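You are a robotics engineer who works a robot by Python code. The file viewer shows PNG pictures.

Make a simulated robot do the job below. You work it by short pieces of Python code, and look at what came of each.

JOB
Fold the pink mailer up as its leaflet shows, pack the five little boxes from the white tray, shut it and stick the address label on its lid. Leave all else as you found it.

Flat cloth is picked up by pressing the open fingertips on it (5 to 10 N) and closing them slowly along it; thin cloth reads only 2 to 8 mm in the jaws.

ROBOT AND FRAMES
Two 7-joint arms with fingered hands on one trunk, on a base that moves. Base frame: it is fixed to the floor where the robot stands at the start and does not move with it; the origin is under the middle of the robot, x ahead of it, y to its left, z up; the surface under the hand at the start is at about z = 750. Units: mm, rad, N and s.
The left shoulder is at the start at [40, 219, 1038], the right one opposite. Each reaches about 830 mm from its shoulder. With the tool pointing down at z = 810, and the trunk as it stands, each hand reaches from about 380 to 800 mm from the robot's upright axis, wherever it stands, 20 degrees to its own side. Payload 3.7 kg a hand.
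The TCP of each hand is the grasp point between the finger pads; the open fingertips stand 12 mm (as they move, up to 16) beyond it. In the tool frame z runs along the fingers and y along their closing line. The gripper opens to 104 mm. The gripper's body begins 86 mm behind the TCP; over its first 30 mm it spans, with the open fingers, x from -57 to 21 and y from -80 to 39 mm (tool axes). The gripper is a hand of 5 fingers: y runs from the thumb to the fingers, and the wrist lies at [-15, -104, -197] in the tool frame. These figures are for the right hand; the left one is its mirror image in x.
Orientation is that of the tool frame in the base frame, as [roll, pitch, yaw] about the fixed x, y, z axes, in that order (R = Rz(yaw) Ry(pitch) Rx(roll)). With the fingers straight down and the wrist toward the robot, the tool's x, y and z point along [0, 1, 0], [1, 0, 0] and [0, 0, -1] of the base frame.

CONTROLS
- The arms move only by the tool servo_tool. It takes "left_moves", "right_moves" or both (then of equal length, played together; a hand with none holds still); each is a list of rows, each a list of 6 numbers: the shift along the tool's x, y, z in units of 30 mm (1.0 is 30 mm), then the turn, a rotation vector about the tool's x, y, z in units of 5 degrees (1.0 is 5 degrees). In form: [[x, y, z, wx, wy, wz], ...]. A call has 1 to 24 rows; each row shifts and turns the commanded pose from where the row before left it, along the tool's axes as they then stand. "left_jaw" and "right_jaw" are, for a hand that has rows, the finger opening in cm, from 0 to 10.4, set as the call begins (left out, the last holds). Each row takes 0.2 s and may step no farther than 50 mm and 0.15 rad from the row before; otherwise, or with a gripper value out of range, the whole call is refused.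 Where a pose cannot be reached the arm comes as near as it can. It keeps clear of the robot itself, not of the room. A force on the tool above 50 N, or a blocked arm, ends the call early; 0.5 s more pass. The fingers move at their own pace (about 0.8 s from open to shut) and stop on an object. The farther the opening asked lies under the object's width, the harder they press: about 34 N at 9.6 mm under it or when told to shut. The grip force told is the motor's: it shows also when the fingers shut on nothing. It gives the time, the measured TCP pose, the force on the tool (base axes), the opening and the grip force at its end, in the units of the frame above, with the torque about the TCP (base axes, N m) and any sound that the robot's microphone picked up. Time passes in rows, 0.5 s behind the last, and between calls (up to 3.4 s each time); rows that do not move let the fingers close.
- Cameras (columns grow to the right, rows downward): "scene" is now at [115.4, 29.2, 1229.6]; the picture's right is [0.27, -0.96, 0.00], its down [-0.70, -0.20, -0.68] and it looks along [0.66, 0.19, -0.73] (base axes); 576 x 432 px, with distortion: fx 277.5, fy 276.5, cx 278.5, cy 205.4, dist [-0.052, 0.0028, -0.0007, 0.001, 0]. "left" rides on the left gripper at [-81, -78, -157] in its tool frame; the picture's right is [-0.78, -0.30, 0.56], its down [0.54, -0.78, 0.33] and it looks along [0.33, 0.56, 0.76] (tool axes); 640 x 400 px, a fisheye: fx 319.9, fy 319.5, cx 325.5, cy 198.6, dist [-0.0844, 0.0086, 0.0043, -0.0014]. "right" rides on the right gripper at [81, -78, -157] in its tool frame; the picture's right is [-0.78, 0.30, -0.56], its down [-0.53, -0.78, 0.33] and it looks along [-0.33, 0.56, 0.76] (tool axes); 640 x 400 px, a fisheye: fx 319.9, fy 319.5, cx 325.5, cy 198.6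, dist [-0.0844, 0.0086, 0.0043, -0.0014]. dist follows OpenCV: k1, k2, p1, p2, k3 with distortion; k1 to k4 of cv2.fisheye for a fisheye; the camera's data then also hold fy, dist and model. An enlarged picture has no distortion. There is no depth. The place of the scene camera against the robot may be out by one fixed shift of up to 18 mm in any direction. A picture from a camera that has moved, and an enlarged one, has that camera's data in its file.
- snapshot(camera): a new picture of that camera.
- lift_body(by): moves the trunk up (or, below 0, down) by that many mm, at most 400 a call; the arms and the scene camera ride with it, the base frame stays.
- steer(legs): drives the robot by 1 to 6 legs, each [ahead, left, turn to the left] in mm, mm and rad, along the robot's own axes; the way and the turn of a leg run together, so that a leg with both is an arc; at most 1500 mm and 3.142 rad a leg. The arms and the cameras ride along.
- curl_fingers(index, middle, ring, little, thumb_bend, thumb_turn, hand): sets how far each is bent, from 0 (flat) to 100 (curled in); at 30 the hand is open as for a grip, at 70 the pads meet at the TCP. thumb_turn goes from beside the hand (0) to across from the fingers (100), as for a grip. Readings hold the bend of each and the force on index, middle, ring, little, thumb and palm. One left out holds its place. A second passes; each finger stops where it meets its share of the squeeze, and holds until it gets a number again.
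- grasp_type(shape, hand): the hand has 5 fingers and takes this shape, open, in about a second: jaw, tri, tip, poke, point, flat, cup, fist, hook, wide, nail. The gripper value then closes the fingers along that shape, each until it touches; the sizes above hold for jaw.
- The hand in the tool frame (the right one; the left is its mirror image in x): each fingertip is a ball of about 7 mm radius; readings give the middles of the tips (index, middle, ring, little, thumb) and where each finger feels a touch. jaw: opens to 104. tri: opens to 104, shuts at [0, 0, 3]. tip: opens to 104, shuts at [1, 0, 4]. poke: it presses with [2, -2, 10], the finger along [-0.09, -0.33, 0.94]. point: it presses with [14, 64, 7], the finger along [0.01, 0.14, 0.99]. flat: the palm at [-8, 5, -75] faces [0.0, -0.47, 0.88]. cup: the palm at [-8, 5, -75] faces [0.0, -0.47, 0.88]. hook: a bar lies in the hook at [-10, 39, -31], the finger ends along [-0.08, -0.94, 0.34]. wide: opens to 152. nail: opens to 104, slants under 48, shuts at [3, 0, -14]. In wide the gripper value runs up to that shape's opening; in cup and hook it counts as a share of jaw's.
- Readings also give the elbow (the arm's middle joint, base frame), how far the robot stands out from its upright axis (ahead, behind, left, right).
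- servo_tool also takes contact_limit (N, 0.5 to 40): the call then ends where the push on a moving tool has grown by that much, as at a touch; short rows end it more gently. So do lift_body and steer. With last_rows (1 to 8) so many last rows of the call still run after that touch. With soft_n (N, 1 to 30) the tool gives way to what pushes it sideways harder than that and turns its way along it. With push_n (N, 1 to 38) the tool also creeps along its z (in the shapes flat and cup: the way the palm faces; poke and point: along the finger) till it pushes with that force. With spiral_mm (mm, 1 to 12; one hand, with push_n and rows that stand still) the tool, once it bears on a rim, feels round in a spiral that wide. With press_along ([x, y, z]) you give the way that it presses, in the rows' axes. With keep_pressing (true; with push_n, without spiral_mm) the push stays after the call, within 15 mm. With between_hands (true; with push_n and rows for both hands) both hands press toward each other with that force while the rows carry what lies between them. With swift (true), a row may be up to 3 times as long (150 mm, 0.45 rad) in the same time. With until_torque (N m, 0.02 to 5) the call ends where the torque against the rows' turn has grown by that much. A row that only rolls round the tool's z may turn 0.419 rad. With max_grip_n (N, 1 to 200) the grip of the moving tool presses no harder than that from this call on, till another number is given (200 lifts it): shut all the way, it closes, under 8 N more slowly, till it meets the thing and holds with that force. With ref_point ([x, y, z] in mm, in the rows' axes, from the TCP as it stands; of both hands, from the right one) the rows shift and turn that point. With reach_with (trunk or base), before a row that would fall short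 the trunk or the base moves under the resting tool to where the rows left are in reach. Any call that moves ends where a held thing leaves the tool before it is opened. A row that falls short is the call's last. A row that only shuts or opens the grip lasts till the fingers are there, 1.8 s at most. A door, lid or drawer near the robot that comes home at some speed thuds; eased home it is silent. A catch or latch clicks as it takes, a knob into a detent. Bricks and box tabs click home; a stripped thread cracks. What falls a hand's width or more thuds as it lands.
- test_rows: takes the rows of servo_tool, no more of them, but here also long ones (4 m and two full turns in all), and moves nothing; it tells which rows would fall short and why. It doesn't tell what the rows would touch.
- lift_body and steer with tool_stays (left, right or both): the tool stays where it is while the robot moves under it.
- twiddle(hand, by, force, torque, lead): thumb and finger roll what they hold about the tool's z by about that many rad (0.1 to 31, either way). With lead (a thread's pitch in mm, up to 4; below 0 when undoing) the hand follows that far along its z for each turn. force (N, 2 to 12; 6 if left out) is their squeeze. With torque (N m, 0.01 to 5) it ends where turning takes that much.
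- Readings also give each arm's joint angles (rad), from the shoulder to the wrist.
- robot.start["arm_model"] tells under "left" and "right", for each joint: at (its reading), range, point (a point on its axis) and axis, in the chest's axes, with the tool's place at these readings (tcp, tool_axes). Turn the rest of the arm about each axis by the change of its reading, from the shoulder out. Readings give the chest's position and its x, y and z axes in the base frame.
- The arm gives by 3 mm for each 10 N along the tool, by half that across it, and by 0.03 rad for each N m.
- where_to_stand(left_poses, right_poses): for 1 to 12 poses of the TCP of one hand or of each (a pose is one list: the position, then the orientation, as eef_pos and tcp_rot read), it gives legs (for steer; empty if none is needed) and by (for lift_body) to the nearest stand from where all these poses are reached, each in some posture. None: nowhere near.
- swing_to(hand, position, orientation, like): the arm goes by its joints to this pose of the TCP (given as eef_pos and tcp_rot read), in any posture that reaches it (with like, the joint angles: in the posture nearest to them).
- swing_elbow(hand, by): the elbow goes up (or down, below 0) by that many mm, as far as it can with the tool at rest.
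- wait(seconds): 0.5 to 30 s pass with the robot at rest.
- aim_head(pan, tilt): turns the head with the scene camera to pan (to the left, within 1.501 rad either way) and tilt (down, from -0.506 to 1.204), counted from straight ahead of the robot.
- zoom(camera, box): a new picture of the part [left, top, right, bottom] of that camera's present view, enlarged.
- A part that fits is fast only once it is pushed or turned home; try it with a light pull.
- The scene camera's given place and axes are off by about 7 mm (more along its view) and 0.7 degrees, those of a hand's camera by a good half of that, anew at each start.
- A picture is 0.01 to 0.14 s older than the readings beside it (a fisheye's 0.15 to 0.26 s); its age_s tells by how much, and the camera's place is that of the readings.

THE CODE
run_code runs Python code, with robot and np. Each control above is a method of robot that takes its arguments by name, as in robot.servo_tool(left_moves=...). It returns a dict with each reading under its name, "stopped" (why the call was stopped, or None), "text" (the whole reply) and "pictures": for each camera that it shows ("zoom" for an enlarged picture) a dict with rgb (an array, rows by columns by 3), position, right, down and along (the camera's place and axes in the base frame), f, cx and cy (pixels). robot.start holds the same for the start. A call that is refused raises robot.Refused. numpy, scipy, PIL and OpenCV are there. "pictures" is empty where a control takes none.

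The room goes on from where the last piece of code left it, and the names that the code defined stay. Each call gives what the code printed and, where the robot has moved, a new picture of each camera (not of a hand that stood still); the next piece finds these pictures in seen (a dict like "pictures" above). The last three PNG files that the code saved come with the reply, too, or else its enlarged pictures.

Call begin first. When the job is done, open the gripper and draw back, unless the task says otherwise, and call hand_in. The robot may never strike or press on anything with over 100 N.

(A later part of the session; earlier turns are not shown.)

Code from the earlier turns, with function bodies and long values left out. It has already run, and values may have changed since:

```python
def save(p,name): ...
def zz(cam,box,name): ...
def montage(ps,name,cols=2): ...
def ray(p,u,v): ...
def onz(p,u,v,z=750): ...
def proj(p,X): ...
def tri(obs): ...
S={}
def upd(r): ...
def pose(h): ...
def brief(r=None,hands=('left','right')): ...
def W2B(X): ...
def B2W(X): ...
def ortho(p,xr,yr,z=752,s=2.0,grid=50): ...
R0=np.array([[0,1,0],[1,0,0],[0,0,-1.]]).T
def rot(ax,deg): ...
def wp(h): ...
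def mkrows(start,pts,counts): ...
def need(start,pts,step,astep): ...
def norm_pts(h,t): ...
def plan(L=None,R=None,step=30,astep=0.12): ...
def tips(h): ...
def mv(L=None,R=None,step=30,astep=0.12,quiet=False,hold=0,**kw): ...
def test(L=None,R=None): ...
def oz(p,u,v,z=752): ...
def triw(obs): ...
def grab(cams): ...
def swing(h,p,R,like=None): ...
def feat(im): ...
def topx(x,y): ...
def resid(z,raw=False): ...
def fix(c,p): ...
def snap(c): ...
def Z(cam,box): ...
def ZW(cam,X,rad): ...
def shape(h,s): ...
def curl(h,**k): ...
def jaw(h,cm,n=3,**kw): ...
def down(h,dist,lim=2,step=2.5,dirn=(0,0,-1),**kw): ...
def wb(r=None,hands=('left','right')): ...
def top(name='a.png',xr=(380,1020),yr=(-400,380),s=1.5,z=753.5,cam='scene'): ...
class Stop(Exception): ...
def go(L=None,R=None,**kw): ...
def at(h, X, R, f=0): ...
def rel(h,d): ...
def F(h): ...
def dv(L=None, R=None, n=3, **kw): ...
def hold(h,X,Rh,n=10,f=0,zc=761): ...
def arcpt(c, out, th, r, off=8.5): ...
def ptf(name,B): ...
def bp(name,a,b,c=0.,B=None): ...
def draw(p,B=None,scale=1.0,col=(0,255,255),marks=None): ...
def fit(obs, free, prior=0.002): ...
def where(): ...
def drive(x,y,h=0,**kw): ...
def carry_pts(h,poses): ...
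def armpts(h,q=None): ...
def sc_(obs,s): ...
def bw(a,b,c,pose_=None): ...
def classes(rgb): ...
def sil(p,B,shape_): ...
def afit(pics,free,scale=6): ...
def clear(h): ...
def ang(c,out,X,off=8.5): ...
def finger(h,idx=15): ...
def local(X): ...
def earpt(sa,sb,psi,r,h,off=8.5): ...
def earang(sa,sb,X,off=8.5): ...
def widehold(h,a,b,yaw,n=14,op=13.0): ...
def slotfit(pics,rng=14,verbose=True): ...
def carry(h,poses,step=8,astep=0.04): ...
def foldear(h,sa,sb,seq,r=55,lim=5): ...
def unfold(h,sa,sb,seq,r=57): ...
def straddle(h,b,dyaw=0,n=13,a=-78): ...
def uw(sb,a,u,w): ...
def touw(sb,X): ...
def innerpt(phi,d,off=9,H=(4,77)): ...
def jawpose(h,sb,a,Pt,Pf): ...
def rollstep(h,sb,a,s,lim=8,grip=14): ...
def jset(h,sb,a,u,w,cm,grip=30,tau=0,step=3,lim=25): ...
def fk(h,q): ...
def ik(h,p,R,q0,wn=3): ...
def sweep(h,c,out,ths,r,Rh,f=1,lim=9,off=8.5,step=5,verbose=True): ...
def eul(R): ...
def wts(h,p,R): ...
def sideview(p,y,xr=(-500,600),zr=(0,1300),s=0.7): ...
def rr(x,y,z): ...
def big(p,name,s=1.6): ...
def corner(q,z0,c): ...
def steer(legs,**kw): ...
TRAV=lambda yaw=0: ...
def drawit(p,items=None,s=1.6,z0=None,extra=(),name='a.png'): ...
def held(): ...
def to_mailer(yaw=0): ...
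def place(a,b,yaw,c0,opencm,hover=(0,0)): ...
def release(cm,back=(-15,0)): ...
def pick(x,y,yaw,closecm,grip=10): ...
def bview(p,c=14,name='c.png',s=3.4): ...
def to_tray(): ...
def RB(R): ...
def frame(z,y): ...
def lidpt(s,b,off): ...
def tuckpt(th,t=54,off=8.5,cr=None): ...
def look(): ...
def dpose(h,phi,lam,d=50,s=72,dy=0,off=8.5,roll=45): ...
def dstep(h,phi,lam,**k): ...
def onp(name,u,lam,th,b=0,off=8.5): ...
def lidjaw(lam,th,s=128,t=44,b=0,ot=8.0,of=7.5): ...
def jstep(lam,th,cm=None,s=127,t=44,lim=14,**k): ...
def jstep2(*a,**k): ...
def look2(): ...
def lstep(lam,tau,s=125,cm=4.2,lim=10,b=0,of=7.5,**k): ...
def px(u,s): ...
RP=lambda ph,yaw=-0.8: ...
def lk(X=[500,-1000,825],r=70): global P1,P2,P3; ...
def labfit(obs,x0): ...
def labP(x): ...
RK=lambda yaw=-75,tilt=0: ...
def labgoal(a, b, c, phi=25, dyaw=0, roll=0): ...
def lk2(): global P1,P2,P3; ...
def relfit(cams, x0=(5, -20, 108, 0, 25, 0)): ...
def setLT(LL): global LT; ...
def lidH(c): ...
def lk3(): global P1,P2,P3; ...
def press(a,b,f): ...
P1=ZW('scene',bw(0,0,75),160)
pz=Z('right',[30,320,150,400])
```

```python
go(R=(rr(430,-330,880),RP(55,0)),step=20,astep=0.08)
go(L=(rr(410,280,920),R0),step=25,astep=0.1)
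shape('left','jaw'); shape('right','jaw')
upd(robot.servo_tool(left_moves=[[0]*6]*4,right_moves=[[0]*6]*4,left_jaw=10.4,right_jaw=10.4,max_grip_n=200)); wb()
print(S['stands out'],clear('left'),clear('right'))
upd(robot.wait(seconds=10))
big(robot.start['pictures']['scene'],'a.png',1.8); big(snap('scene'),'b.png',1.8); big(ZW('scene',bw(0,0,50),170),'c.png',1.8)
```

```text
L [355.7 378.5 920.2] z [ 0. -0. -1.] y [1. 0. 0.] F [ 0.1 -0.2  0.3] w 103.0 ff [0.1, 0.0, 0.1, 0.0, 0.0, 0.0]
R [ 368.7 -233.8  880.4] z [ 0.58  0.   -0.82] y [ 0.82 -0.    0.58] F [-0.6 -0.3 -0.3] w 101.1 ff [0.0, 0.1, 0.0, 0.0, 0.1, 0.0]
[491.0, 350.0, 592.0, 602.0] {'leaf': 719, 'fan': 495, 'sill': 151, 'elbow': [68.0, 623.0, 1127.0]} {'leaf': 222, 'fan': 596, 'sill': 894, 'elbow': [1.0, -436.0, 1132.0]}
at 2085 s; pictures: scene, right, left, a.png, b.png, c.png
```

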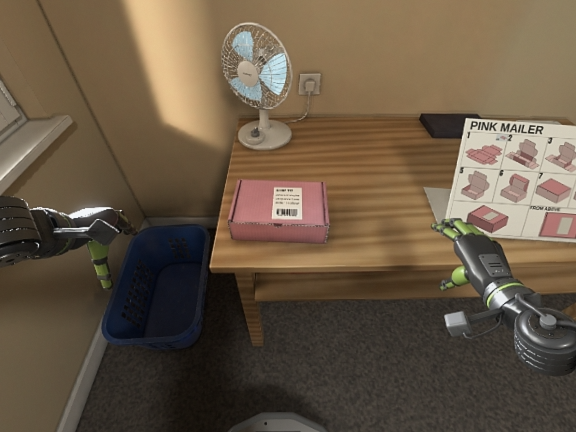

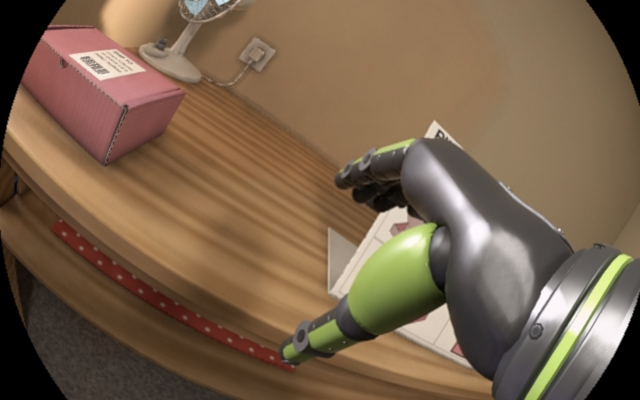

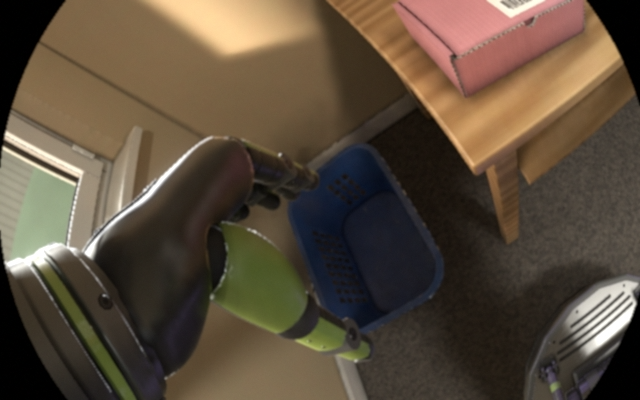

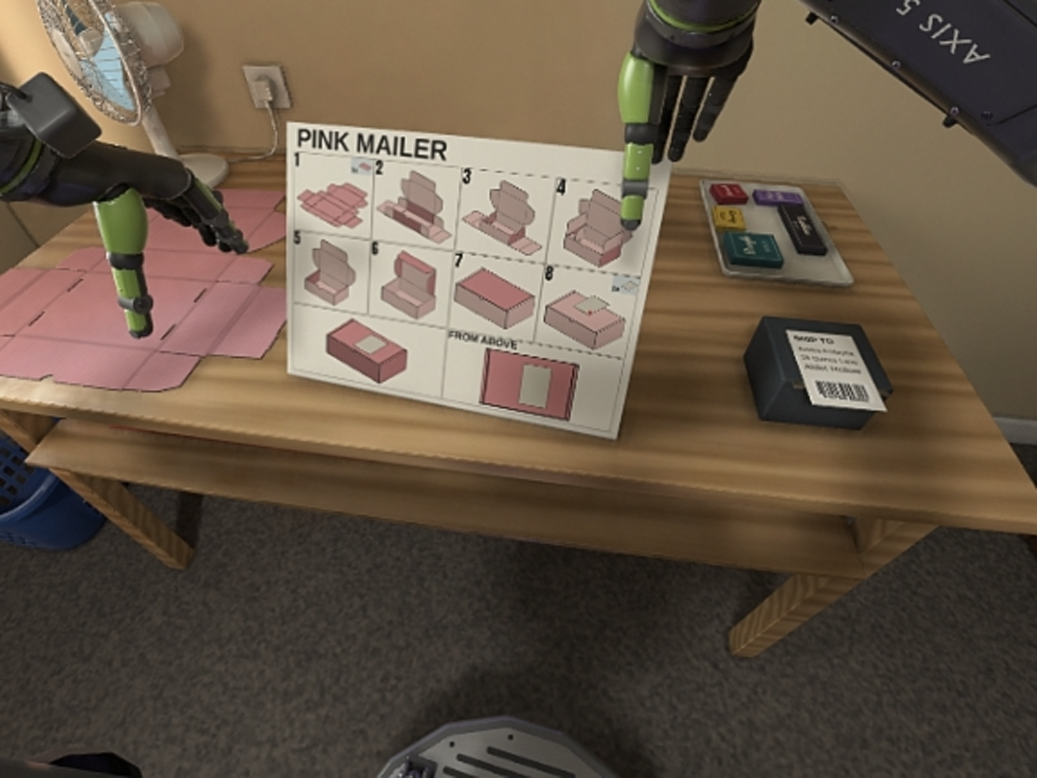

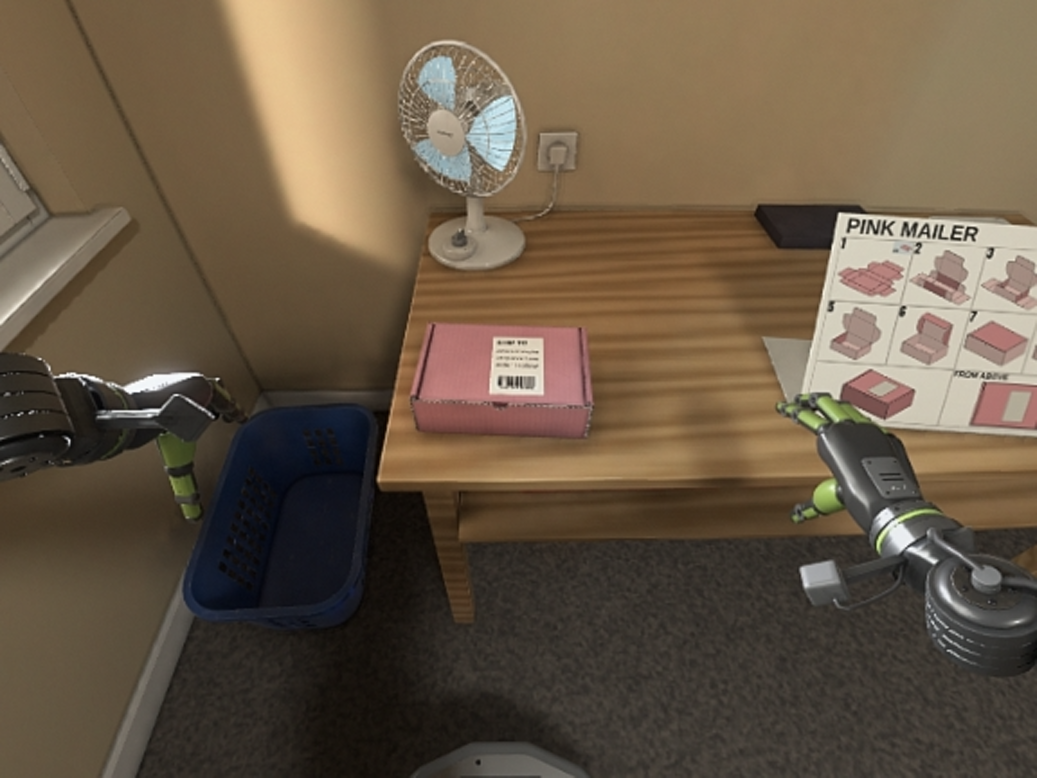

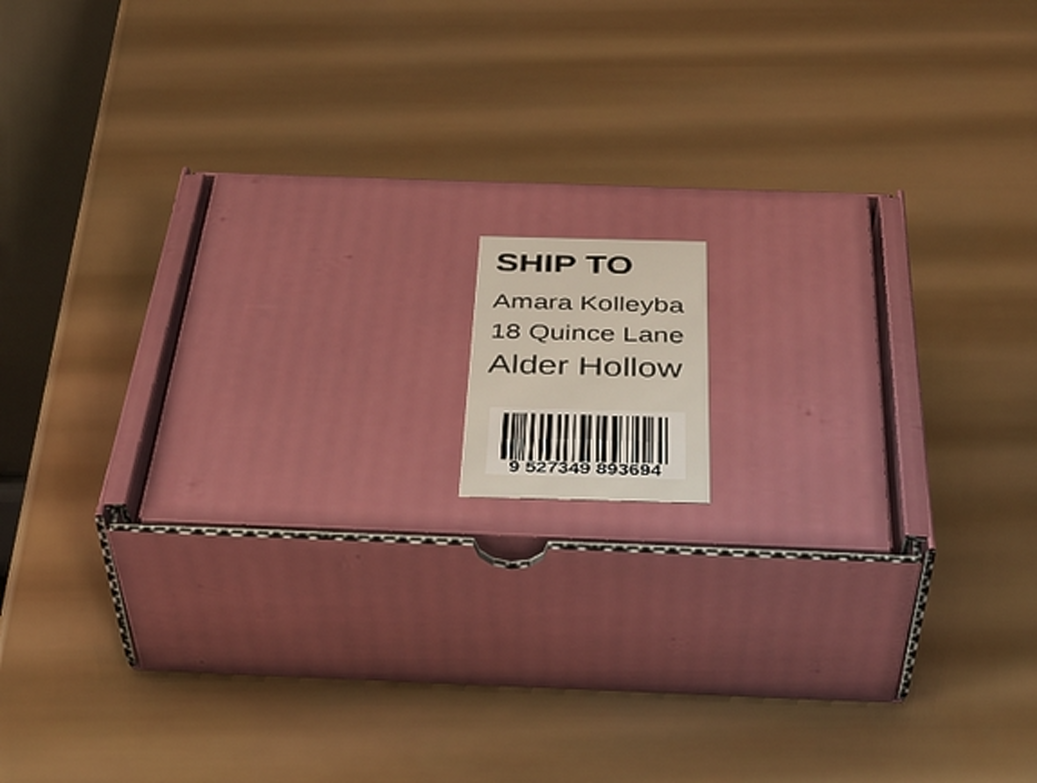

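Request:
hand_in()

```text
Handed in.
```

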